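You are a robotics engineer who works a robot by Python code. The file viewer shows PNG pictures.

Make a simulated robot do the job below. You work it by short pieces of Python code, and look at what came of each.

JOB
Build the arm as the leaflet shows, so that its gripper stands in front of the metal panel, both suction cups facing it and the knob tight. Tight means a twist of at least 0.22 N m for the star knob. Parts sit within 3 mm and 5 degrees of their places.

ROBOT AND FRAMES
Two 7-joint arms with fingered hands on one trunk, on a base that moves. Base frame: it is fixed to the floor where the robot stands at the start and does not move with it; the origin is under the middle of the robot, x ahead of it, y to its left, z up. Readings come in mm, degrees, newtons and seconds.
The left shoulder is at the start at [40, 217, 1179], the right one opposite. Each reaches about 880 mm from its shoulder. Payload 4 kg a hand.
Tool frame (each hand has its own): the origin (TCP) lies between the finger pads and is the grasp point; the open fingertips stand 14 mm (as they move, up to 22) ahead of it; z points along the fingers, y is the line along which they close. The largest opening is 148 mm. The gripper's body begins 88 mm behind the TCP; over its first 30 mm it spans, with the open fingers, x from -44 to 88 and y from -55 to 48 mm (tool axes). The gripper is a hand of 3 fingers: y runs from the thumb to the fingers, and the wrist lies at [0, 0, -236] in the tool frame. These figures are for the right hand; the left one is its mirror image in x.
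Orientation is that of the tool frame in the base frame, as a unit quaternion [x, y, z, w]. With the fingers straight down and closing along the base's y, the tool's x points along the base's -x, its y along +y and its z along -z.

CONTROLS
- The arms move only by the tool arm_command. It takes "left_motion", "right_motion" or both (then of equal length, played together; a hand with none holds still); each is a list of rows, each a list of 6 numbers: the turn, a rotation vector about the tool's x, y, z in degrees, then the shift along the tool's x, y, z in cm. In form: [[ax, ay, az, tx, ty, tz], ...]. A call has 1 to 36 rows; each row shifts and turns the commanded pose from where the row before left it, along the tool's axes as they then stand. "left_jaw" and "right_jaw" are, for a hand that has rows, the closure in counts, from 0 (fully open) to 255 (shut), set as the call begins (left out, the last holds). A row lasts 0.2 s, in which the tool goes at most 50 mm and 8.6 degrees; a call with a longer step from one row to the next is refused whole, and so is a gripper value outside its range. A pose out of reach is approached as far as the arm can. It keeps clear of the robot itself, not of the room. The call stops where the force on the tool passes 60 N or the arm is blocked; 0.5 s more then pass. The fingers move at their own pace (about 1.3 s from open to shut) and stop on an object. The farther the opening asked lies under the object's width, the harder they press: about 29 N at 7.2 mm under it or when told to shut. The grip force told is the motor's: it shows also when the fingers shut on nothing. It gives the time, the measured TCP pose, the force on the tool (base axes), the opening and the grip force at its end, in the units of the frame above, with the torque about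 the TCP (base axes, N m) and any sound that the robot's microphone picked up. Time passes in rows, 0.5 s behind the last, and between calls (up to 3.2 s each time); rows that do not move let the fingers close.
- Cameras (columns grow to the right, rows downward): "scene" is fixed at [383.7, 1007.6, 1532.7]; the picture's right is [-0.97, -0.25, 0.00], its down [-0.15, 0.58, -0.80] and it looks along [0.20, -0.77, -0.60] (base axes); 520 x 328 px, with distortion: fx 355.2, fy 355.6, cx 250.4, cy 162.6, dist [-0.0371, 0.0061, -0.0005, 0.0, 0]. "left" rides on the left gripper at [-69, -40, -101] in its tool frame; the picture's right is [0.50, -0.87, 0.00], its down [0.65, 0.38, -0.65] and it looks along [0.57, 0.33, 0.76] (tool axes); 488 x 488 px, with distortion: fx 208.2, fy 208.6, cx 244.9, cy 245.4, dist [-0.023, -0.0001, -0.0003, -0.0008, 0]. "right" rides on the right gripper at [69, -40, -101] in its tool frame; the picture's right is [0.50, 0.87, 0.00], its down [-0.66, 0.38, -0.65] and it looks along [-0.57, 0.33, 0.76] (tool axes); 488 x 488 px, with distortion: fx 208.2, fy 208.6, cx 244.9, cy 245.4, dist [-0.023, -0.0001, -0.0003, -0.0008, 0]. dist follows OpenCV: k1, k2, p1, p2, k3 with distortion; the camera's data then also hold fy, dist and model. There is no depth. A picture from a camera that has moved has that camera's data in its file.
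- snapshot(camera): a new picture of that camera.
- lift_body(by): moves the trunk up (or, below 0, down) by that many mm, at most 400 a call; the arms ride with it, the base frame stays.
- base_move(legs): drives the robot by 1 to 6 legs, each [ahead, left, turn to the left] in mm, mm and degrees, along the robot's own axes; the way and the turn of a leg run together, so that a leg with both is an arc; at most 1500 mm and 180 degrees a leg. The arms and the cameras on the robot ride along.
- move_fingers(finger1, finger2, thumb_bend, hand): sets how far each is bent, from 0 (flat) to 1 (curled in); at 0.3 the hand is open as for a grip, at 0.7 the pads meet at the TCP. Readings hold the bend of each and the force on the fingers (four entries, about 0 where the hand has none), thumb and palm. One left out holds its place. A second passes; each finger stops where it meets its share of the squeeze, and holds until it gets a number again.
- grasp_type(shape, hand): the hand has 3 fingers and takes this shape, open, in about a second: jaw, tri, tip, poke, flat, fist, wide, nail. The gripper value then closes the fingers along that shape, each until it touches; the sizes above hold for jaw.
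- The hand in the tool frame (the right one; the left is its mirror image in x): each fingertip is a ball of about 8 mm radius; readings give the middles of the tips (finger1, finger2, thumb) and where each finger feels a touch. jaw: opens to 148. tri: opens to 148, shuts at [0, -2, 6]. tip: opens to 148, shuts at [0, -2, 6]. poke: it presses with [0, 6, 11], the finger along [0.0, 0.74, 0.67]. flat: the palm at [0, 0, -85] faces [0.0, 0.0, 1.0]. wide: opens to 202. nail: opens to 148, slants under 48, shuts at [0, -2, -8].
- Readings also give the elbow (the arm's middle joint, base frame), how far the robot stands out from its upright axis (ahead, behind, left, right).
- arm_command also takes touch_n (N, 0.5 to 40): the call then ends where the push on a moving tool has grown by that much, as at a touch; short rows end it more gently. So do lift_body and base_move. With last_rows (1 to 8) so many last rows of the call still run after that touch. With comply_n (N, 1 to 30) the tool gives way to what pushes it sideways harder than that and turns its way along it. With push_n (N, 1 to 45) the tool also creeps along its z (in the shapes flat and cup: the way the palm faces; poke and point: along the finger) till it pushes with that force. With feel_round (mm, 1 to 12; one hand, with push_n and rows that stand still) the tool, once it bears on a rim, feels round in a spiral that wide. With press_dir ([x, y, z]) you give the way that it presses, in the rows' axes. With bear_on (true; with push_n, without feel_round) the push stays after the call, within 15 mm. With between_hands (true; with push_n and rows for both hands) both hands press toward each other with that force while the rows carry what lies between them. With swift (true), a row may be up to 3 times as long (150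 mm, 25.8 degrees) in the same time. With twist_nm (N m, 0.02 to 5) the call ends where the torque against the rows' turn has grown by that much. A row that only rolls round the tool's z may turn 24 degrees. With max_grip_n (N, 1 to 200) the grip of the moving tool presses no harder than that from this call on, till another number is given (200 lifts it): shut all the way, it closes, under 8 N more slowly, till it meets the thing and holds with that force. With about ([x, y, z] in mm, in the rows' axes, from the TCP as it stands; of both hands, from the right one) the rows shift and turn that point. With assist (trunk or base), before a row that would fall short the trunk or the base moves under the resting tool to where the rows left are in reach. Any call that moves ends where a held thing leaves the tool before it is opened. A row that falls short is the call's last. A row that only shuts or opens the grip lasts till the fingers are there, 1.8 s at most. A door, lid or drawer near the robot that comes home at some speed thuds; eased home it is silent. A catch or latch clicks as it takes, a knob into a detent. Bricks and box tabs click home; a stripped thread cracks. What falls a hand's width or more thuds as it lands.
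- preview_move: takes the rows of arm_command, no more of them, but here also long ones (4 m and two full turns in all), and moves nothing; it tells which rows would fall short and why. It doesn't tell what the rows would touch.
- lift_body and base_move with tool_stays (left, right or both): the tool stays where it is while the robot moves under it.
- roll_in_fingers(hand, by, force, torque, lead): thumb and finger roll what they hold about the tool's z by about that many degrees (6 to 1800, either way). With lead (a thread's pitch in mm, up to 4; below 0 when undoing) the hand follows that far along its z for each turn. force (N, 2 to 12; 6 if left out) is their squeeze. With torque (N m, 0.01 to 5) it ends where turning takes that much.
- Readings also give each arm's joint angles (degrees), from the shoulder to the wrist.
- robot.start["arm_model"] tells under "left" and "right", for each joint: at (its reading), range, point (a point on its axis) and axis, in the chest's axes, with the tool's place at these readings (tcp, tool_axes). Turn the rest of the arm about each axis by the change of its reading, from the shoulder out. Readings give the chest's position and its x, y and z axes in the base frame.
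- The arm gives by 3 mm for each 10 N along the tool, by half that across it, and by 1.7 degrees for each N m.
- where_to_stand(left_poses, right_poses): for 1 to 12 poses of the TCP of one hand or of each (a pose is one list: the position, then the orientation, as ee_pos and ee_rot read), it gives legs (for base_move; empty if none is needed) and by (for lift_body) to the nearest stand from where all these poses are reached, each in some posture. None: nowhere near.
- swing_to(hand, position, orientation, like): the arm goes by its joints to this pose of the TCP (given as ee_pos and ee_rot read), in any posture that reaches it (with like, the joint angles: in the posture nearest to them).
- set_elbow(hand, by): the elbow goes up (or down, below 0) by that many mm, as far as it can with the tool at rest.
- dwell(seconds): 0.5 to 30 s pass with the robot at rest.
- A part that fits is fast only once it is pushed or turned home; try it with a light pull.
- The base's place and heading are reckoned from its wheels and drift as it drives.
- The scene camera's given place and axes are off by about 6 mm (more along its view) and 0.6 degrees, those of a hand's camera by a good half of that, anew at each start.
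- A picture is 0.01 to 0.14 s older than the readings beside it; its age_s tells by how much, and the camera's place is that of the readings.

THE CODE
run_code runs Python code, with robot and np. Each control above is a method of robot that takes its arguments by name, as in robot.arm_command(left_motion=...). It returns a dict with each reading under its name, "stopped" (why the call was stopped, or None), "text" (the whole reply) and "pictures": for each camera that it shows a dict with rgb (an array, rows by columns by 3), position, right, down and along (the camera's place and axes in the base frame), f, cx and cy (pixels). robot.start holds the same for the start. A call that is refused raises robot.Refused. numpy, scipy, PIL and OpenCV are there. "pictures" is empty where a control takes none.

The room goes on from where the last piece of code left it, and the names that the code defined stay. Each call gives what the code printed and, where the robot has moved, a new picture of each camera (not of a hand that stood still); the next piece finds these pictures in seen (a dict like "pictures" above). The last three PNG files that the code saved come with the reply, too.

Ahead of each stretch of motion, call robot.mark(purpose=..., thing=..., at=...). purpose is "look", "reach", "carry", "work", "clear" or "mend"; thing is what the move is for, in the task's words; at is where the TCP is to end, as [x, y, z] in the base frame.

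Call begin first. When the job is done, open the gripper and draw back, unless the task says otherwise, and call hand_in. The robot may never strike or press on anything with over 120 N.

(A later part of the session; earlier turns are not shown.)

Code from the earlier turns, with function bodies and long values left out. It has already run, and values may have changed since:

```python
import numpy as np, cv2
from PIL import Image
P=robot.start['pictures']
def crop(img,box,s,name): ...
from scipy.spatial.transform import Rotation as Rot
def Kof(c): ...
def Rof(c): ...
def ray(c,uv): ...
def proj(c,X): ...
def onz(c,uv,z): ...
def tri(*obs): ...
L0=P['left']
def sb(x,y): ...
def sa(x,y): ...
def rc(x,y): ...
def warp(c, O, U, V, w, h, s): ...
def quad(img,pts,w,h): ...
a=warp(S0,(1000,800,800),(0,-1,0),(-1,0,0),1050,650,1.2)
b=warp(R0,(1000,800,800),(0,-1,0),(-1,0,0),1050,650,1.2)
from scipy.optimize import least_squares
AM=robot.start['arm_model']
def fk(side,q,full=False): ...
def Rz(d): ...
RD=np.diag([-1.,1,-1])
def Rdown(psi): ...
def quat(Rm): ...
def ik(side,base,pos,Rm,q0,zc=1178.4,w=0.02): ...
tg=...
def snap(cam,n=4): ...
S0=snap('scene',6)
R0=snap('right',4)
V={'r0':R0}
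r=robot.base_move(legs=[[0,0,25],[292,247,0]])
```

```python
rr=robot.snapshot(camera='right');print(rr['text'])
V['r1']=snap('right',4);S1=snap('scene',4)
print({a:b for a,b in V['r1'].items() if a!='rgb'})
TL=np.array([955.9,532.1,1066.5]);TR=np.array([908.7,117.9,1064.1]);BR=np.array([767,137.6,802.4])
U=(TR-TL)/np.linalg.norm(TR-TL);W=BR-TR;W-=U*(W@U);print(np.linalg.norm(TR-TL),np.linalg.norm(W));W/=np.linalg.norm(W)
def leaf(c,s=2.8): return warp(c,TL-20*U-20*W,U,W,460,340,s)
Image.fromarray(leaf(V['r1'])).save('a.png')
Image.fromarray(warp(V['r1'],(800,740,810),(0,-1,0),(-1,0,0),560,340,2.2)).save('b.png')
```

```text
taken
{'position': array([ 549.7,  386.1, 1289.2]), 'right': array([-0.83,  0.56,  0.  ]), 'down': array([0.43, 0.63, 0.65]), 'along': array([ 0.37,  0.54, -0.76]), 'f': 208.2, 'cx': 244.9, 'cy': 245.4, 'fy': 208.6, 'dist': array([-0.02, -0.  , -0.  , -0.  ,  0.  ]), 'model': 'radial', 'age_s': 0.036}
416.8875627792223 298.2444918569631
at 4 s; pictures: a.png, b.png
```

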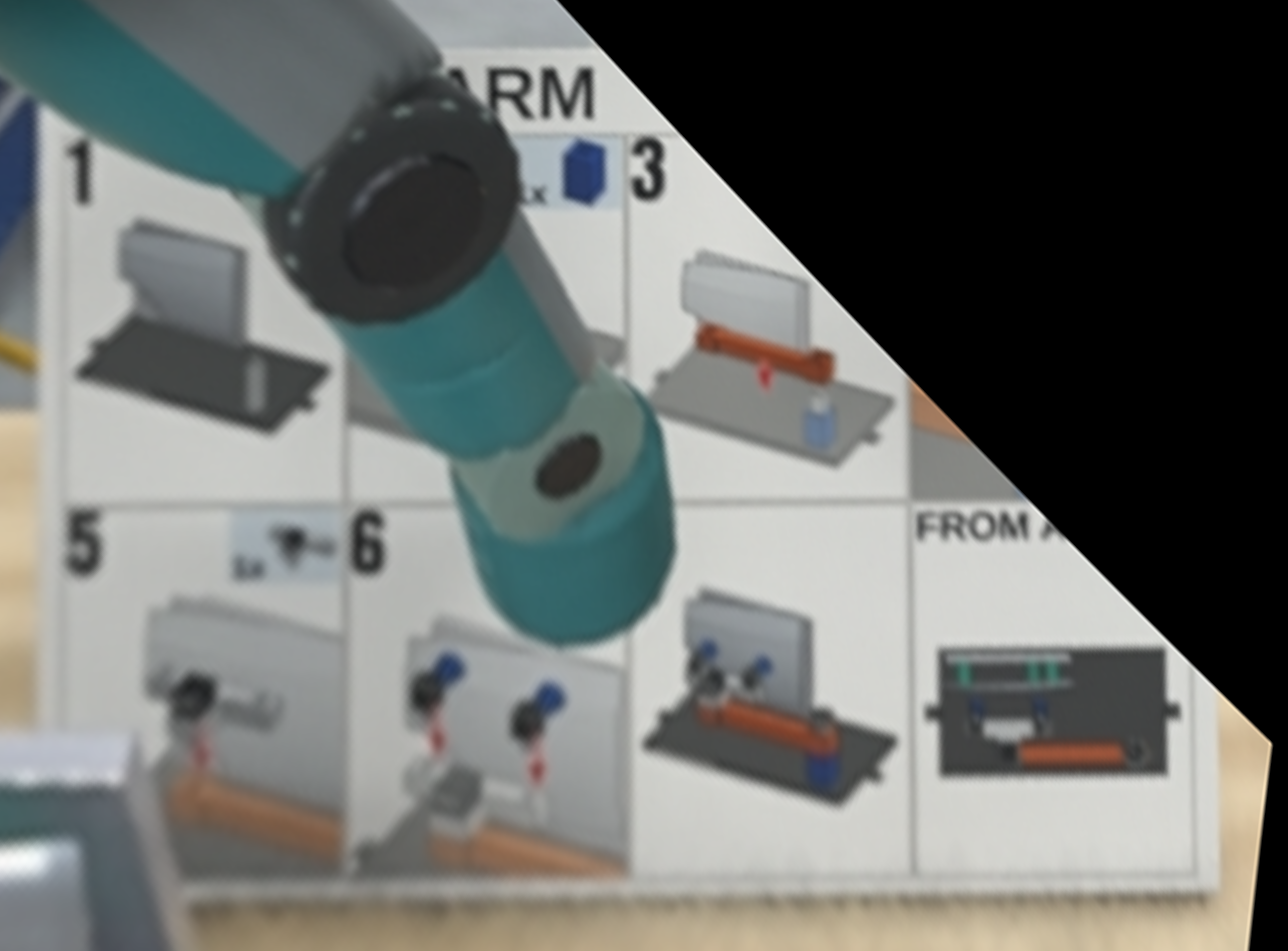

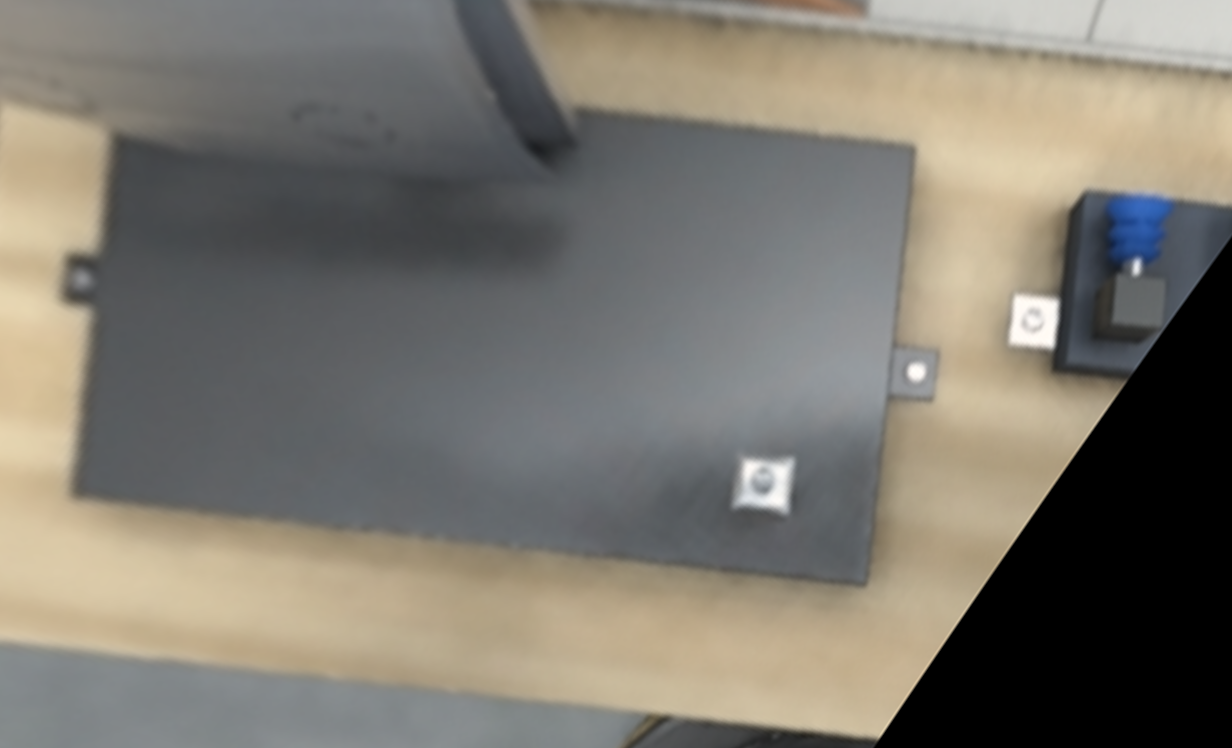

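```python
from scipy.spatial.transform import Slerp
from scipy.interpolate import PchipInterpolator
ST={}
def keep(r):
    ST['r']=r;ST['p']=np.array(r['right_ee_pos'],float);ST['R']=Rot.from_quat(r['right_ee_rot']).as_matrix();return r
def psi_of(Rm):
    M=Rm@RD.T;return np.degrees(np.arctan2(M[1,0]-M[0,1],M[0,0]+M[1,1]))
def show(r=None):
    r=r or ST['r'];Rm=Rot.from_quat(r['right_ee_rot']).as_matrix()
    print('t',r['t'],'stop',r['stopped'],'p',r['right_ee_pos'],'psi %.2f'%psi_of(Rm),'z',(Rm[:,2]*57.3).round(2)[:2],'F',r['right_force'],'T',r['right_ft_torque'],'gap',r['right_finger_gap'],'gf',r['right_finger_force'],r['right_finger forces'],'q',r['right_joint angles'],'tips',r['right_fingertips'])
    known=('t:','left_','right_','trunk t','robot x','stands','chest')
    ex=[l for l in r['text'].split('\n') if not l.startswith(known)]
    if ex: print(ex)
def rows_from(poses,p0=None,R0_=None):
    p=ST['p'] if p0 is None else p0;Rm=ST['R'] if R0_ is None else R0_;rows=[]
    for q,Q in poses:
        rows.append(list(np.degrees(Rot.from_matrix(Rm.T@Q).as_rotvec()))+list(Rm.T@(q-p)/10));p,Rm=q,Q
    return [[round(float(x),4) for x in r_] for r_ in rows]
def path(wps,v=40,w=7,ease=True,p0=None,R0_=None):
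    # wps: list of (pos, R); smooth path through them, at most v mm and w deg a row
    ps=[ST['p'] if p0 is None else p0]+[np.array(a,float) for a,b in wps];Rs=[ST['R'] if R0_ is None else R0_]+[b for a,b in wps]
    d=[max(np.linalg.norm(ps[i+1]-ps[i])/v,np.degrees(Rot.from_matrix(Rs[i].T@Rs[i+1]).magnitude())/w,1e-3) for i in range(len(wps))]
    s=np.r_[0,np.cumsum(d)];ps=np.array(ps)
    f=PchipInterpolator(s,ps);sl=Slerp(s,Rot.from_matrix(np.array(Rs)))
    n=max(1,int(np.ceil(s[-1])))+(2 if ease and s[-1]>1.5 else 0)
    while True:
        wt=np.ones(n)
        if ease and n>=4: wt[0]=wt[-1]=.4;wt[1]=wt[-2]=.8
        t=np.clip(np.cumsum(wt)/wt.sum()*s[-1],0,s[-1]);out=[(f(x),sl(x).as_matrix()) for x in t]
        rw=np.array(rows_from(out,ps[0],Rs[0]))
        if np.linalg.norm(rw[:,3:],axis=1).max()<=min(4.9,v*.12) and np.linalg.norm(rw[:,:3],axis=1).max()<=8.4: return out
        n+=1
def go(wps,v=40,w=7,jaw=None,still=0,ease=True,**kw):
    rows=rows_from(path(wps,v,w,ease))+[[0]*6]*still
    if jaw is not None: kw['right_jaw']=int(jaw)
    r=keep(robot.arm_command(right_motion=rows,**kw));show(r);return r
def jawfor(g): return int(round(255*(1-g/148)))
keep(robot.dwell(seconds=0.5));show()
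wp=[((705,15,1030),Rdown(38))]
print(robot.preview_move(right_motion=rows_from(path(wp)))['text'])
robot.mark(purpose='reach',thing='blue spacer',at=[773,-51,845])
go(wp)
V['r2']=snap('right',4)
Image.fromarray(cv2.resize(V['r2']['rgb'],None,fx=2.4,fy=2.4,interpolation=cv2.INTER_CUBIC)).save('a.png')
Image.fromarray(warp(V['r2'],(960,280,825),(0,-1,0),(-1,0,0),420,400,2.8)).save('b.png')
```

```text
t 4.0 stop None p [593.7, 447.1, 1189.2] psi 25.77 z [-0.2  -0.16] F [0.6, 0.3, -0.5] T [-0.02, 0.0, -0.02] gap 147.9 gf 0.0 [0.1, 0.0, 0.0, 0.0, 0.0, 0.0] q [118.1, 25.1, -84.4, 94.8, -110.5, 131.6, 116.4] tips [[71.0, 40.5, 6.2], [-71.4, 41.2, 6.1], [-0.4, -82.6, 6.2]]
every row is in reach
right fingertips at the last pose, as now bent (base frame): [[622.0, 3.0, 1023.0], [735.0, 90.0, 1024.0], [754.0, -50.0, 1024.0]]
t 8.1 stop None p [701.4, 15.4, 1029.2] psi 37.81 z [-0.11 -0.04] F [-0.1, -0.4, -0.1] T [-0.03, 0.03, 0.01] gap 147.9 gf 0.0 [0.0, 0.0, 0.0, 0.0, 0.0, 0.0] q [119.1, 87.3, -103.8, 104.0, -132.9, 131.5, 46.9] tips [[71.0, 40.5, 6.2], [-71.4, 41.2, 6.1], [-0.4, -82.6, 6.2]]
["right joints allow a turn about the tool's z of: [120.0, -220.0]"]
at 8 s; pictures: scene, right, left, a.png, b.png
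```

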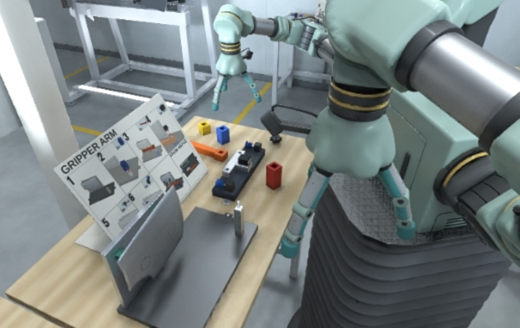

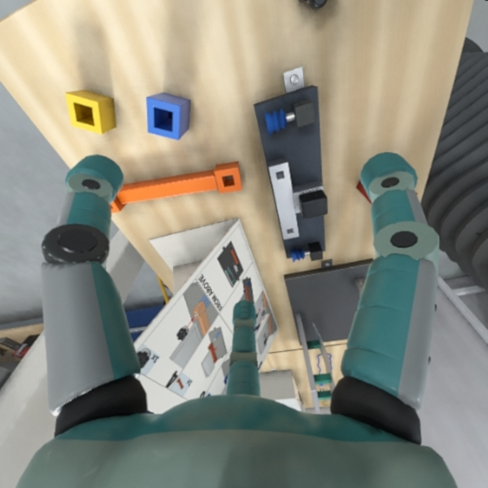

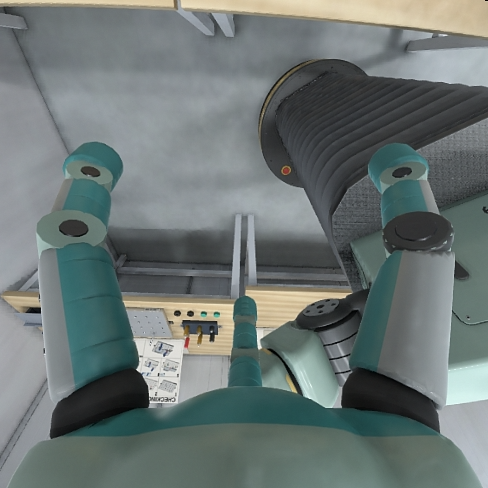

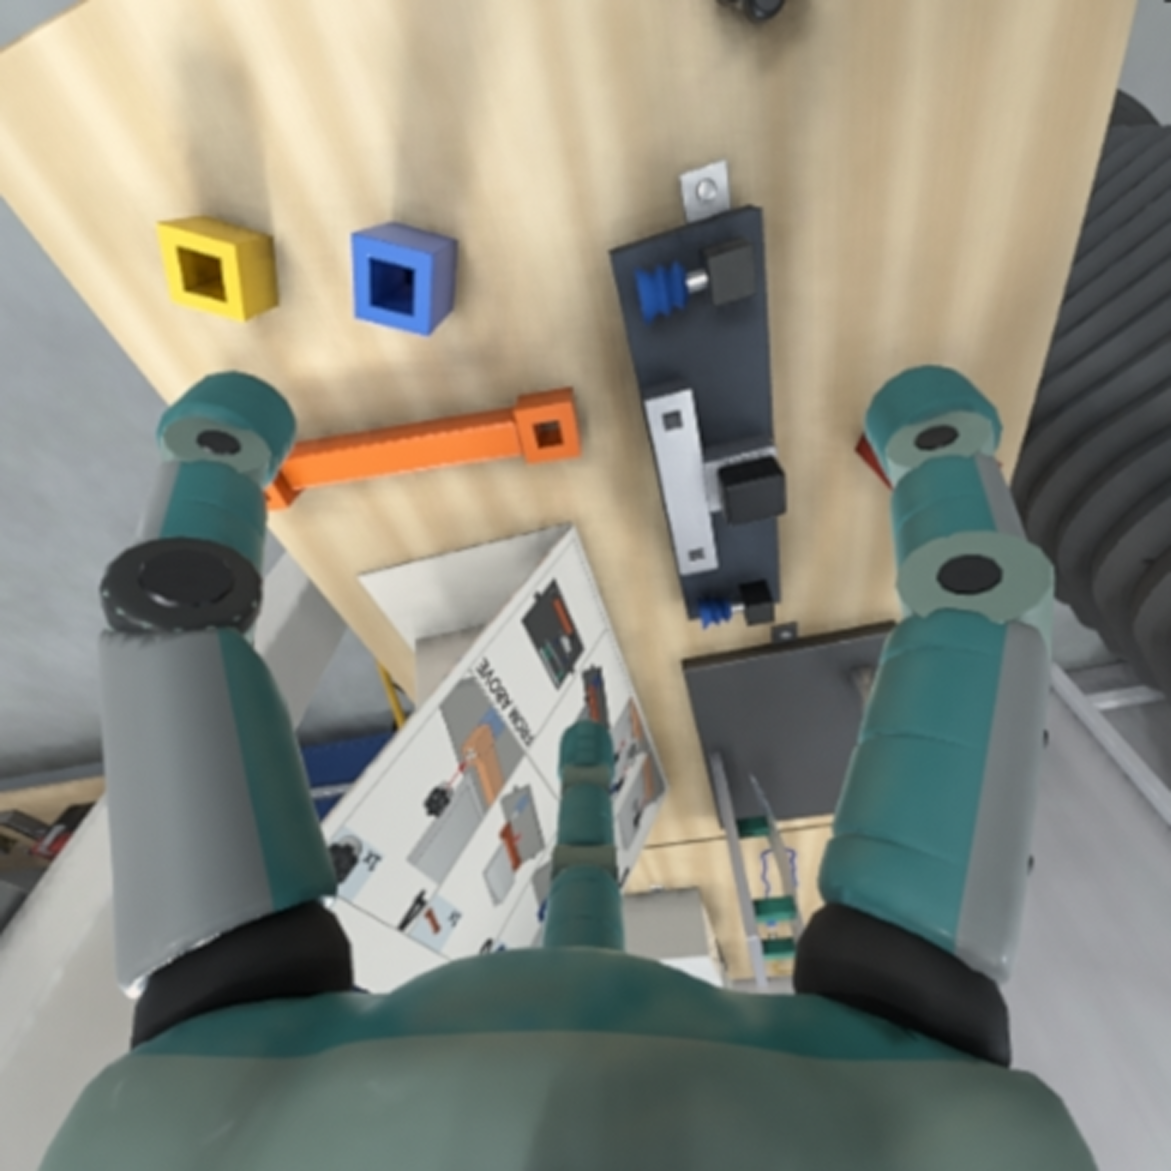

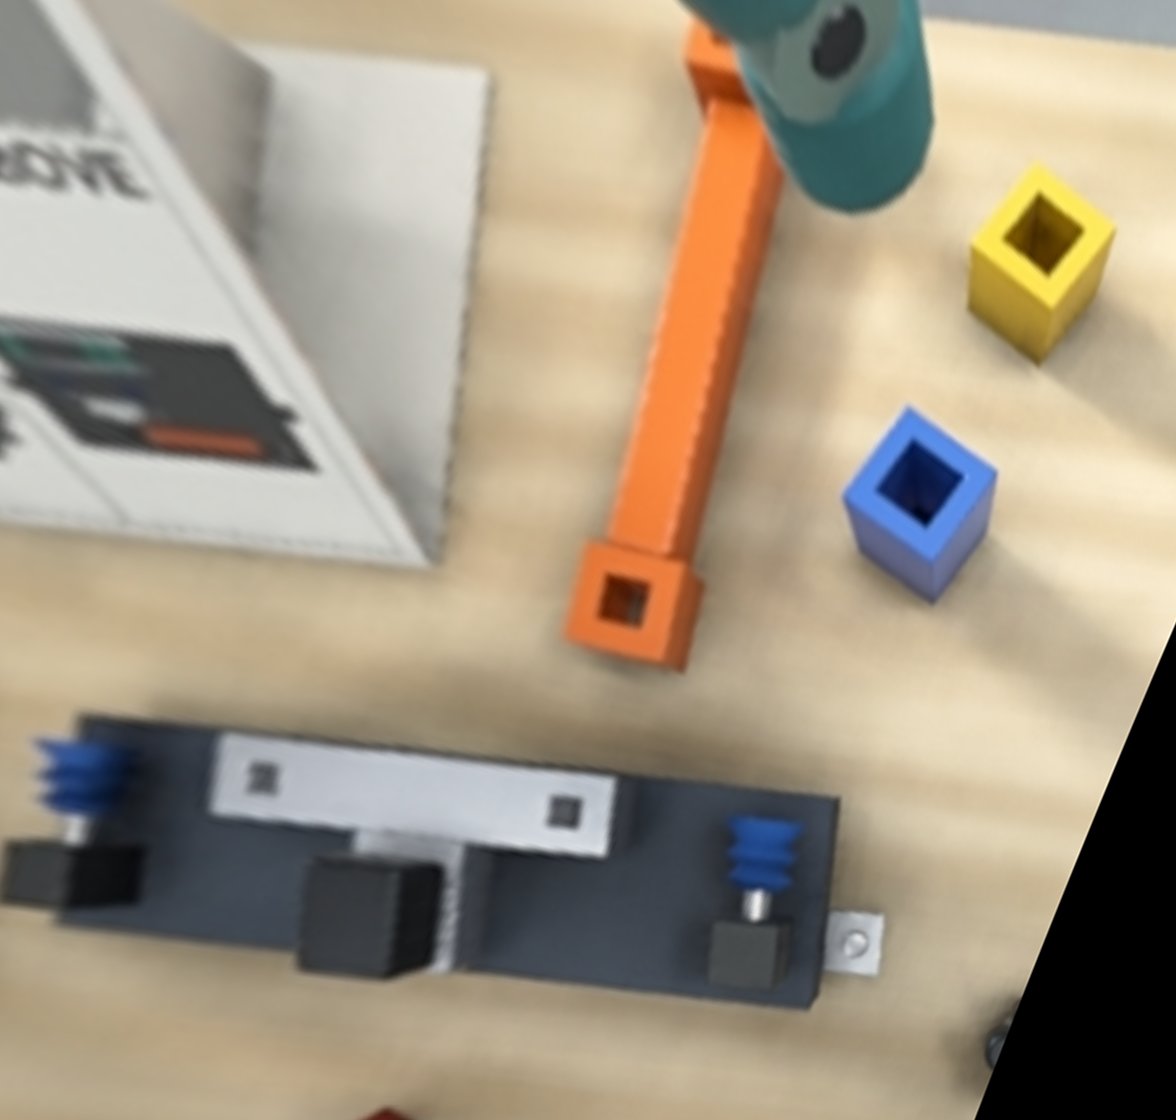

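```python
def z24(x,y): return ((x+.5)/2.4-.5,(y+.5)/2.4-.5)
c=V['r2']
print(c['position'],ST['p']+ST['R']@np.array([69,-40,-101]))
top=[(352,234),(432,253),(429,333),(356,317)];hole=[(371,260),(414,269),(413,314),(372,304)];bot=[(397,222),(457,238),(455,305)]
print(tri((c,z24(392,286)),(R0,rc(270,407))), tri((c,z24(548,434)),(R0,rc(424,405))))
for z in (855,860,865):
    T=np.array([onz(c,z24(*p),z) for p in top]);H=np.array([onz(c,z24(*p),z) for p in hole])
    e=np.roll(T,-1,0)-T
    print(z,T.mean(0),np.linalg.norm(e,axis=1),np.degrees(np.arctan2(e[:,1],e[:,0]))%90,np.linalg.norm(np.roll(H,-1,0)-H,axis=1))
print([onz(c,z24(*p),797) for p in bot],T)
print('tab screw',tri((c,z24(785,632)),(V['r1'],proj(V['r1'],[800-372/2.2,740-916/2.2,810])[0])))
print('plate corner',tri((c,z24(683,662)),(V['r1'],proj(V['r1'],[800-147/2.2,740-914/2.2,810])[0])))
```

```text
[ 672.1  -56.6 1128.5] [ 671.6   -58.44 1130.3 ]
(array([771. , -51.7, 868. ]), [1.8, 1.8]) (array([741.9,  50.6, 838.6]), [1.4, 1.4])
855 [775.15 -49.53 855.  ] [35.67 35.09 35.58 35.11] [55.39 54.16 55.41 54.3 ] [19.61 19.67 19.62 18.86]
860 [773.27 -49.66 860.  ] [35.02 34.45 34.93 34.46] [55.39 54.16 55.41 54.3 ] [19.26 19.31 19.26 18.52]
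865 [771.38 -49.78 865.  ] [34.36 33.81 34.28 33.82] [55.39 54.16 55.41 54.3 ] [18.9  18.95 18.9  18.18]
[array([776.31, -72.47, 797.  ]), array([750.16, -53.68, 797.  ]), array([768.82, -25.61, 797.  ])] [[775.64 -73.26 865.  ]
 [747.36 -53.74 865.  ]
 [767.15 -26.34 865.  ]
 [795.38 -45.8  865.  ]]
tab screw (array([629.7, 322.5, 805. ]), [2.1, 2.1])
plate corner (array([729.9, 324. , 808.6]), [3.6, 3.6])
at 8 s; pictures: none, as the robot has not moved
```

```python
keep(robot.dwell(seconds=0.5));show()
go([((765,-44,935),Rdown(53)),((772.5,-49.7,895),Rdown(54.8))],v=35,jaw=jawfor(84),still=1)
V['r3']=snap('right',4)
def big(c,name,box=(0,0,488,488),s=2.4): crop(c['rgb'],box,s,name)
big(V['r3'],'a.png')
keep(robot.dwell(seconds=0.5));show();print(V['r3']['position'])
```

```text
t 8.6 stop None p [701.3, 15.3, 1029.2] psi 37.81 z [-0.15  0.07] F [-0.2, 0.3, 0.3] T [0.02, -0.01, 0.0] gap 147.9 gf 0.1 [0.0, 0.0, 0.0, 0.0, 0.0, 0.0] q [119.1, 87.4, -103.8, 104.0, -132.9, 131.5, 46.9] tips [[71.0, 40.5, 6.2], [-71.4, 41.2, 6.1], [-0.4, -82.6, 6.2]]
t 10.6 stop None p [775.7, -51.8, 896.4] psi 54.92 z [0.36 0.06] F [0.0, 0.1, 0.9] T [-0.02, -0.02, -0.01] gap 83.4 gf 0.0 [0.0, 0.0, 0.0, 0.1, 0.1, 0.0] q [104.6, 82.5, -116.0, 79.8, -114.3, 93.9, 29.1] tips [[42.4, 24.8, 6.0], [-42.1, 25.3, 5.9], [-1.2, -49.9, 5.8]]
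["right joints allow a turn about the tool's z of: [140.0, -200.0]"]
t 11.1 stop None p [775.7, -51.8, 896.5] psi 54.92 z [0.36 0.06] F [-0.2, -0.1, -0.1] T [-0.01, -0.01, -0.01] gap 83.8 gf 0.0 [0.0, 0.0, 0.0, 0.0, 0.0, 0.0] q [104.6, 82.5, -116.0, 79.9, -114.4, 93.9, 29.1] tips [[42.4, 24.8, 6.0], [-42.1, 25.3, 5.9], [-1.2, -49.9, 5.8]]
[ 767.8 -131.5  996.2]
at 11 s; pictures: scene, right, a.png
```

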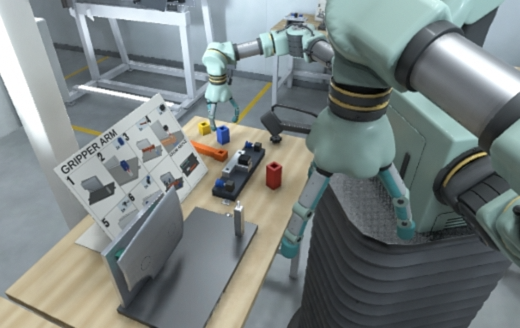

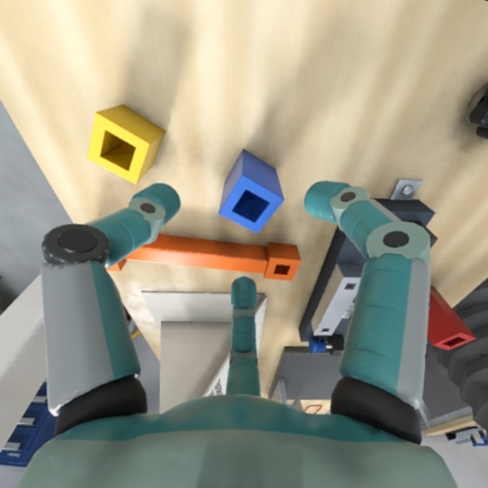

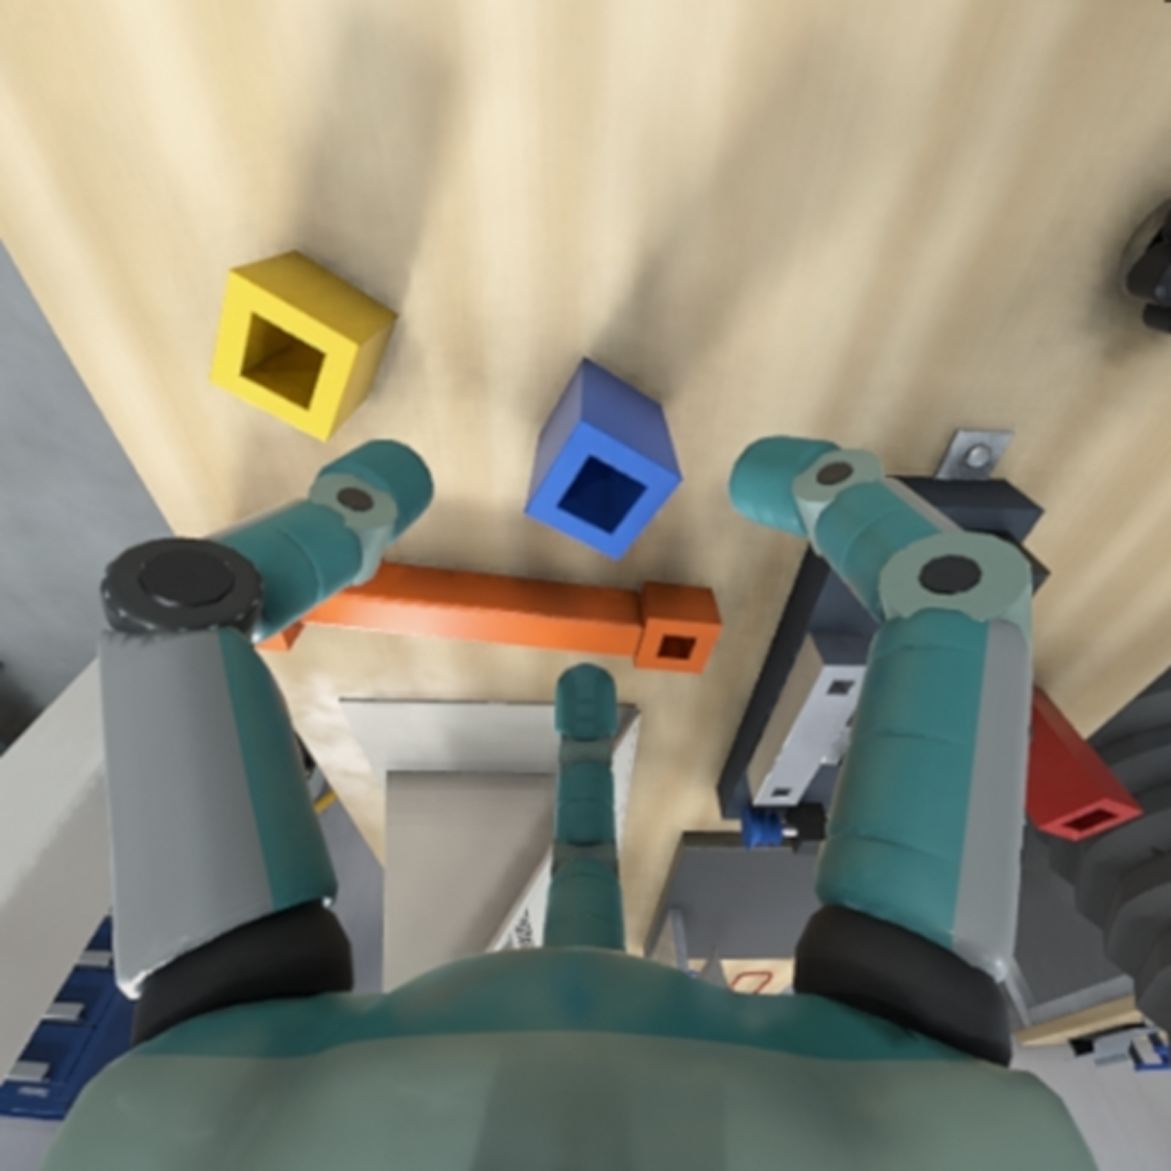

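```python
from scipy.ndimage import map_coordinates, gaussian_filter
import itertools
# given mount of the right camera in the tool frame
Rs_=Rot.from_quat(robot.start['right_ee_rot']).as_matrix()
MT=Rs_.T@(P['right']['position']-np.array(robot.start['right_ee_pos']));MR=Rof(P['right'])@Rs_
print(MT, ST['R'].T@(V['r3']['position']-ST['p']));print(MR.round(4),(Rof(V['r3'])@ST['R']).round(4))
V['r2']['tips']=[[71.0, 40.5, 6.2], [-71.4, 41.2, 6.1], [-0.4, -82.6, 6.2]];V['r1']['tips']=V['r0']['tips']=V['r2']['tips'];V['r3']['tips']=ST['r']['right_fingertips']
CT=dict(V['r3']);CT['position']=MT;CT['right'],CT['down'],CT['along']=MR
def sym(k):
    c=dict(CT);Q=Rz(k);c['position']=Q@MT;c['right'],c['down'],c['along']=MR@Q.T;return c
# finger2 at 150deg, thumb 270, finger1 30
print('knuckle',tri((sym(0),z24(585,862)),(sym(-120),z24(182,605)),(sym(120),z24(955,600))))
print('tip',tri((sym(0),z24(586,692)),(sym(-120),z24(387,483)),(sym(120),z24(776,483))))
print(proj(CT,V['r3']['tips'])*2.4+.7)
def cam(c,k):
    d=dict(c);Rm=Rof(c);Q=Rot.from_rotvec(np.radians(k[3:6])).as_matrix()
    d['position']=c['position']+Rm.T@k[:3];d['right'],d['down'],d['along']=Q@Rm;return d
def prj(c,X):
    Y=(np.asarray(X,float)-c['position'])@Rof(c).T
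    x=Y[...,0]/Y[...,2];y=Y[...,1]/Y[...,2];r2=x*x+y*y;k1,k2,p1,p2,k3=c['dist'];g=1+k1*r2+k2*r2*r2
    return np.stack([c['f']*(x*g+2*p1*x*y+p2*(r2+2*x*x))+c['cx'],c['fy']*(y*g+p1*(r2+2*y*y)+2*p2*x*y)+c['cy']],-1)
```

```text
[ 69.2 -38.8 -99.5] [ 69.33 -39.79 -99.83]
[[ 0.5   0.87 -0.  ]
 [-0.66  0.38 -0.65]
 [-0.57  0.33  0.76]] [[ 0.5   0.87 -0.  ]
 [-0.66  0.38 -0.65]
 [-0.56  0.33  0.76]]
knuckle (array([-55.1,  32.1, -46.9]), [0.8, 1.6, 1.1])
tip (array([-43.1,  25.1,  -0.1]), [0.3, 0.3, 0.3])
[[766.39 471.76]
 [587.61 676.25]
 [394.94 474.45]]
at 11 s; pictures: none, as the robot has not moved
```

```python
class Box:
    def __init__(s,c,Rm,h,holes=(),skip=(),ghost=False): s.c=np.array(c,float);s.R=Rm;s.h=np.array(h,float);s.holes=holes;s.skip=skip;s.ghost=ghost
def box_edges(b):
    E=[]
    for ax in range(3):
        a1,a2=[i for i in range(3) if i!=ax]
        for s1 in(-1,1):
            for s2 in(-1,1):
                p=np.zeros(3);p[a1]=s1*b.h[a1];p[a2]=s2*b.h[a2];q=p.copy();p[ax]=-b.h[ax];q[ax]=b.h[ax]
                E.append((p,q))
    for (hx,hy,hh) in b.holes:
        cs=[np.array([hx+sx*hh,hy+sy*hh,b.h[2]]) for sx,sy in((-1,-1),(1,-1),(1,1),(-1,1))]
        E+=[(cs[i],cs[(i+1)%4]) for i in range(4)]
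    return np.array([[b.c+b.R@p,b.c+b.R@q] for p,q in E])
def hidden(o,X,boxes):
    m=np.zeros(len(X),bool)
    for b in boxes:
        oo=b.R.T@(o-b.c);D=(X-o)@b.R;h=b.h-0.15
        with np.errstate(divide='ignore',invalid='ignore'):
            t1=(-h-oo)/D;t2=(h-oo)/D
        tn=np.minimum(t1,t2).max(1);tf=np.maximum(t1,t2).min(1)
        m|=(tn<tf)&(tn<1)&(tf>0)
    return m
def handmask(c):
    m=np.zeros(c['rgb'].shape[:2],np.uint8)
    if 'tips' not in c: return m
    m[392:]=1
    for t in c['tips']:
        t=np.array(t);u=t[:2]/np.linalg.norm(t[:2]);kn=np.r_[u*63,-47];ba=np.r_[u*42,-90]
        for a,b,r0,r1 in((ba,kn,15,15),(kn,t,13,10.5)):
            for s in np.linspace(0,1,14):
                X=a+(b-a)*s;dep=(X-MT)@MR[2]
                uv=prj(CT,X);cv2.circle(m,(int(uv[0]),int(uv[1])),int((r0+(r1-r0)*s)*208/max(dep,20))+1,1,-1)
    return m
def grads(c):
    if '_g' not in c:
        im=np.sqrt(c['rgb'].astype(float)+8)*16
        c['_g']=np.stack([gaussian_filter(im[...,i],0.5) for i in range(3)]);c['_m']=handmask(c)
    return c['_g'],c['_m']
def measure(c,cc,boxes,sr=3,thr=4,step=2.5):
    G,M=grads(c);out=[];H,W_=M.shape;k=0
    for b in boxes:
        for j,(A,B) in enumerate(box_edges(b)):
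            k+=1
            if b.ghost or j in b.skip: continue
            if min((A-cc['position'])@cc['along'],(B-cc['position'])@cc['along'])<15: continue
            L=np.linalg.norm(prj(cc,A)-prj(cc,B))
            if L<6 or L>900: continue
            n=int(min(16,max(2,(L-4)/step)));ts=np.linspace(2.5/L,1-2.5/L,n);X=A+(B-A)*ts[:,None]
            vis=~hidden(cc['position'],X,boxes);uv=prj(cc,X);d=prj(cc,X+(B-A)*.01)-uv;d/=np.linalg.norm(d,axis=1)[:,None];nn=np.c_[-d[:,1],d[:,0]]
            for i in np.where(vis)[0]:
                u,v=uv[i]
                if not(4<u<W_-5 and 4<v<H-5) or M[int(v+.5),int(u+.5)]: continue
                ss=np.arange(-sr-1,sr+1.01,.25);pp=uv[i]+ss[:,None,None]*nn[i]+np.array([-1,0,1.])[None,:,None]*d[i]
                pr=np.stack([map_coordinates(G[ch],[pp[...,1],pp[...,0]],order=1,mode='nearest').mean(1) for ch in range(3)],1)
                g=np.linalg.norm(pr[6:]-pr[:-6],axis=1)/1.5;s2=ss[3:-3]
                pk=[a for a in range(1,len(g)-1) if g[a]>=g[a-1] and g[a]>g[a+1] and g[a]>thr]
                if not pk: continue
                a=max(pk,key=lambda a:g[a]**.5*np.exp(-.5*(s2[a]/(sr*.8))**2))
                lo,hi=max(0,a-3),min(len(g),a+4);w_=np.clip(g[lo:hi]-.75*g[a],0,None);so=(w_*s2[lo:hi]).sum()/w_.sum()
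                out.append((k-1,ts[i],*(uv[i]+so*nn[i]),*nn[i]))
    return np.array(out).reshape(-1,6)
def efit(par,free,model,views,camf,prior={},srs=(5,3,2,1.5),thr=4,verbose=True):
    par=dict(par);x0=dict(par)
    for sr in srs:
        ms={n:measure(V[n],camf(par,n),model(par,n),sr,thr) for n in views}
        def res(x,split=False):
            p=dict(par);p.update(zip(free,x));o=[]
            for n in views:
                m=ms[n]
                if len(m)==0: o.append(np.zeros(0));continue
                E=np.concatenate([box_edges(b) for b in model(p,n)])[m[:,0].astype(int)]
                X=E[:,0]+(E[:,1]-E[:,0])*m[:,1:2];o.append(((prj(camf(p,n),X)-m[:,2:4])*m[:,4:6]).sum(1))
            if split: return o
            return np.r_[np.concatenate(o),[(p[k]-prior[k][0])/prior[k][1]*.6 if k in prior else (p[k]-x0[k])*.003 for k in free]]
        s=least_squares(res,[par[k] for k in free],loss='soft_l1',f_scale=.35,max_nfev=25);par.update(zip(free,s.x))
    if verbose:
        sd=np.sqrt(np.diag(np.linalg.pinv(s.jac.T@s.jac)))*.4
        print('  '.join('%s=%.2f(%.2f)'%(k,par[k],e) for k,e in zip(free,sd)))
        print({n:(len(o),round(float(np.median(np.abs(o))),2) if len(o) else None) for n,o in zip(views,res(s.x,True))})
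    return par
def overlay(c,cc,boxes,name=None,box=None,s=None,pts=()):
    H,W_=c['rgb'].shape[:2]
    if box is None:
        uv=prj(cc,np.concatenate([box_edges(b) for b in boxes if not b.ghost]).reshape(-1,3));box=(max(0,int(uv[:,0].min()-14)),max(0,int(uv[:,1].min()-14)),min(W_,int(uv[:,0].max()+14)),min(H,int(uv[:,1].max()+14)))
    x0,y0,x1,y1=box
    if s is None: s=max(1,int(1000/max(x1-x0,y1-y0)))
    im=cv2.resize(c['rgb'][y0:y1,x0:x1],None,fx=s,fy=s,interpolation=cv2.INTER_CUBIC).copy()
    for b in boxes:
        if b.ghost: continue
        for A,B in box_edges(b):
            X=A+(B-A)*np.linspace(0,1,25)[:,None];X=X[~hidden(cc['position'],X,boxes)];X=X[(X-cc['position'])@cc['along']>10]
            for u,v in prj(cc,X): cv2.circle(im,(int((u-x0+.5)*s),int((v-y0+.5)*s)),1,(255,0,0),-1)
    for X in pts:
        u,v=prj(cc,X);cv2.circle(im,(int((u-x0+.5)*s),int((v-y0+.5)*s)),2,(0,255,0),-1)
    if name: Image.fromarray(im).save(name)
    return im
def vbox(x,y,z0,z1,yaw,hx,hy,**k): return Box((x,y,(z0+z1)/2),Rz(yaw),(hx,hy,(z1-z0)/2),**k)
for n,a,b in [('blue',(392,286),(601,493)),('yel',(201,273),(283,361)),('hub',(548,434),(676,647)),('screw',(706,189),(979,455)),('Th',(673,419),(841,687)),('Th2',(696,554),(781,792)),('platec',(683,662),(684,833))]:
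    print(n,tri((V['r2'],z24(*a)),(V['r3'],z24(*b))))
```

```text
blue (array([772.9, -50.6, 857.4]), [1.7, 1.7])
yel (array([870. , -92.7, 831.7]), [1.2, 1.2])
hub (array([742.9,  54.9, 828.4]), [1.7, 1.7])
screw (array([618.4, -26. , 807.2]), [2.4, 2.4])
Th (array([668.1,  65.6, 849.8]), [1.6, 1.6])
Th2 (array([679.8, 164.4, 850.3]), [1.5, 1.5])
platec (array([725.4, 325.7, 804.2]), [1.8, 1.8])
at 11 s; pictures: none, as the robot has not moved
```

```python
par=dict(zt=797,bx=772.5,by=-50,byaw=54.8,bz=860,sh=17.2,shole=9.6,yx=869,yy=-93,yyaw=48,yz=834,rx=537,ry=153,ryaw=55,rz=880,
 ax=743,ay=54,ayaw=-13,az=829,ah=17,ahole=7.8,bh=11,aL=175,ahole2=9.6,bz1=826,bz0=800,
 k0=0,k1=0,k2=0,k3=0,k4=0,k5=0,o0=0,o1=0,o2=0,o3=0,o4=0,o5=0)
def camf(p,n):
    c=V[n]
    k=np.array([p['k%d'%i] for i in range(6)]);cc=cam(c,k)
    if n=='r0':
        Q=Rot.from_rotvec(np.radians([p['o3'],p['o4'],p['o5']])).as_matrix();cc['position']=cc['position']+np.array([p['o0'],p['o1'],p['o2']]);cc['right'],cc['down'],cc['along']=Rof(cc)@Q.T
    return cc
def spacer(x,y,z0,z1,yaw,p): return vbox(x,y,z0,z1,yaw,p['sh'],p['sh'],holes=[(0,0,p['shole'])])
def armboxes(p):
    u=Rz(p['ayaw'])[:,0];A=np.array([p['ax'],p['ay'],0]);B=A+u*p['aL'];Mi=(A+B)/2
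    return [vbox(A[0],A[1],p['zt'],p['az'],p['ayaw'],p['ah'],p['ah'],holes=[(0,0,p['ahole'])]),vbox(B[0],B[1],p['zt'],p['az'],p['ayaw'],p['ah'],p['ah'],holes=[(0,0,p['ahole2'])]),vbox(Mi[0],Mi[1],p['bz0'],p['bz1'],p['ayaw'],p['aL']/2-p['ah'],p['bh'])]
def m1(p,n):
    return [spacer(p['bx'],p['by'],p['zt'],p['bz'],p['byaw'],p),spacer(p['yx'],p['yy'],p['zt'],p['yz'],p['yyaw'],p)]+armboxes(p)
for n,f in zip(['r0','r2','r3'],'abc'): overlay(V[n],camf(par,n),m1(par,n),f+'.png')
```

```text
at 11 s; pictures: a.png, b.png, c.png
```

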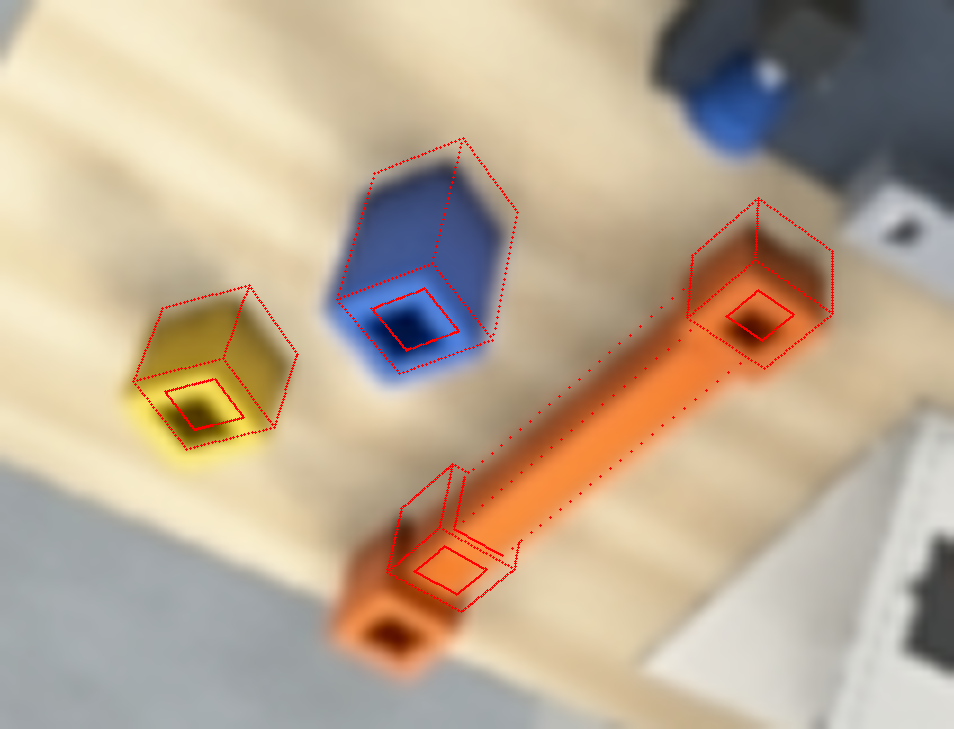

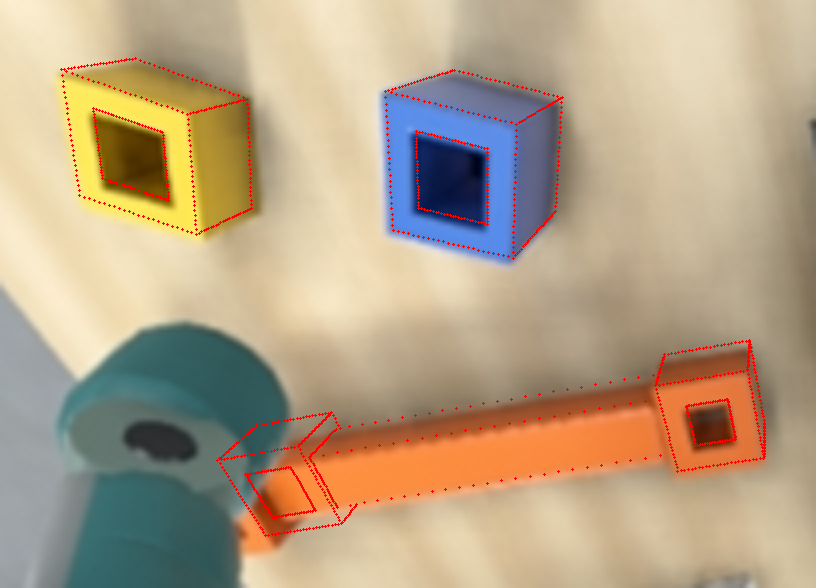

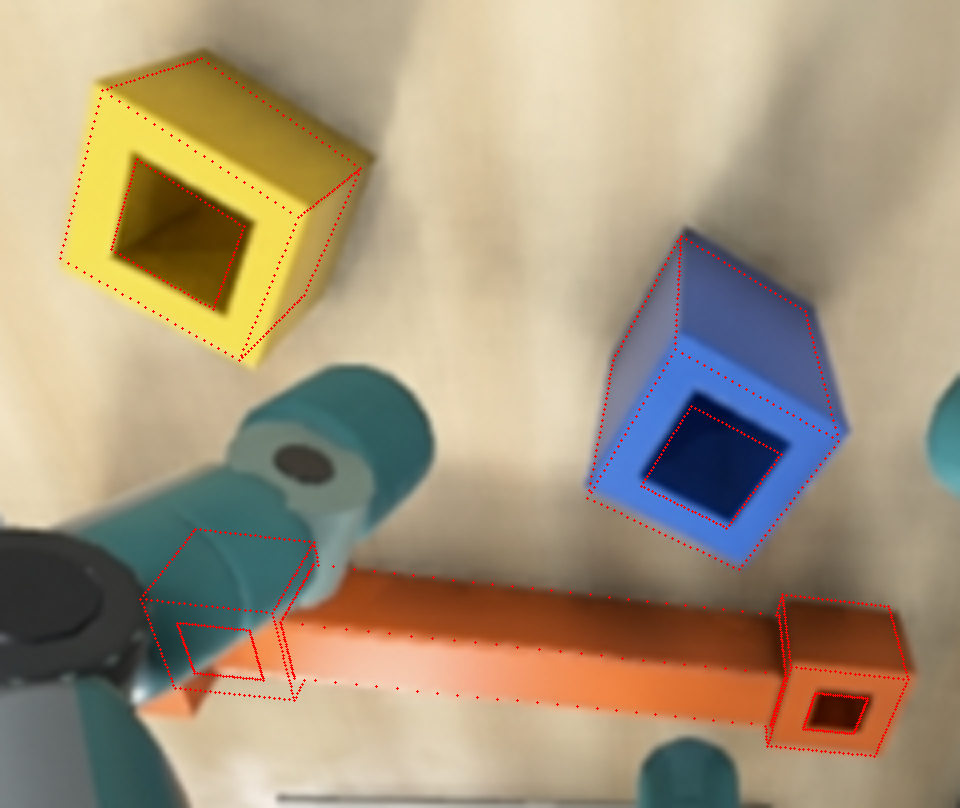

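```python
def armboxes(p):
    u=Rz(p['ayaw'])[:,0];A=np.array([p['ax'],p['ay'],0]);B=A+u*p['aL'];Mi=(A+B)/2
    return [vbox(A[0],A[1],p['zt'],p['az'],p['ayaw'],p['ah'],p['ah'],holes=[(0,0,p['ahole'])]),vbox(B[0],B[1],p['zt'],p['az2'],p['ayaw'],p['ah2'],p['ah2'],holes=[(0,0,p['ahole2'])]),vbox(Mi[0],Mi[1],p['bz0'],p['bz1'],p['ayaw'],p['aL']/2-p['ah'],p['bh'])]
par.update(az2=840,ah2=17.2,aL=180,o0=-2,o1=2,o2=-3,bz0=797)
prior={'k0':(0,3.5),'k1':(0,3.5),'k2':(0,3.5),'k3':(0,.35),'k4':(0,.35),'k5':(0,.35),'o0':(0,5),'o1':(0,5),'o2':(0,1),'o3':(0,.1),'o4':(0,.1),'o5':(0,.5)}
KS=['k%d'%i for i in range(6)];OS=['o%d'%i for i in range(6)]
par=efit(par,['zt','bx','by','byaw','bz','sh','shole','yx','yy','yyaw','yz','ax','ay','ayaw','az','ah','ahole','bh','aL','ahole2','bz1','az2','ah2','bz0']+KS+OS,m1,['r0','r2','r3'],camf,prior)
for n,f in zip(['r0','r2','r3'],'abc'): overlay(V[n],camf(par,n),m1(par,n),f+'.png')
```

```text
zt=803.16(2.42)  bx=782.83(1.74)  by=-55.53(1.17)  byaw=53.69(0.33)  bz=862.46(2.39)  sh=17.55(0.05)  shole=9.93(0.04)  yx=873.88(1.83)  yy=-97.07(0.98)  yyaw=51.05(0.33)  yz=842.61(2.40)  ax=753.82(1.34)  ay=48.79(1.26)  ayaw=-13.71(0.30)  az=830.13(2.40)  ah=17.45(0.08)  ahole=7.75(0.17)  bh=10.62(0.10)  aL=176.43(0.56)  ahole2=9.60(133.33)  bz1=829.23(2.40)  az2=843.60(2.69)  ah2=12.16(0.35)  bz0=804.18(2.42)  k0=-10.95(2.20)  k1=-0.27(1.78)  k2=-0.24(1.98)  k3=-0.22(0.08)  k4=0.19(0.21)  k5=-0.12(0.22)  o0=3.98(2.16)  o1=4.75(1.97)  o2=-0.19(0.67)  o3=-0.02(0.07)  o4=0.05(0.09)  o5=0.60(0.20)
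{'r0': (95, 0.16), 'r2': (310, 0.17), 'r3': (417, 0.11)}
at 11 s; pictures: a.png, b.png, c.png
```

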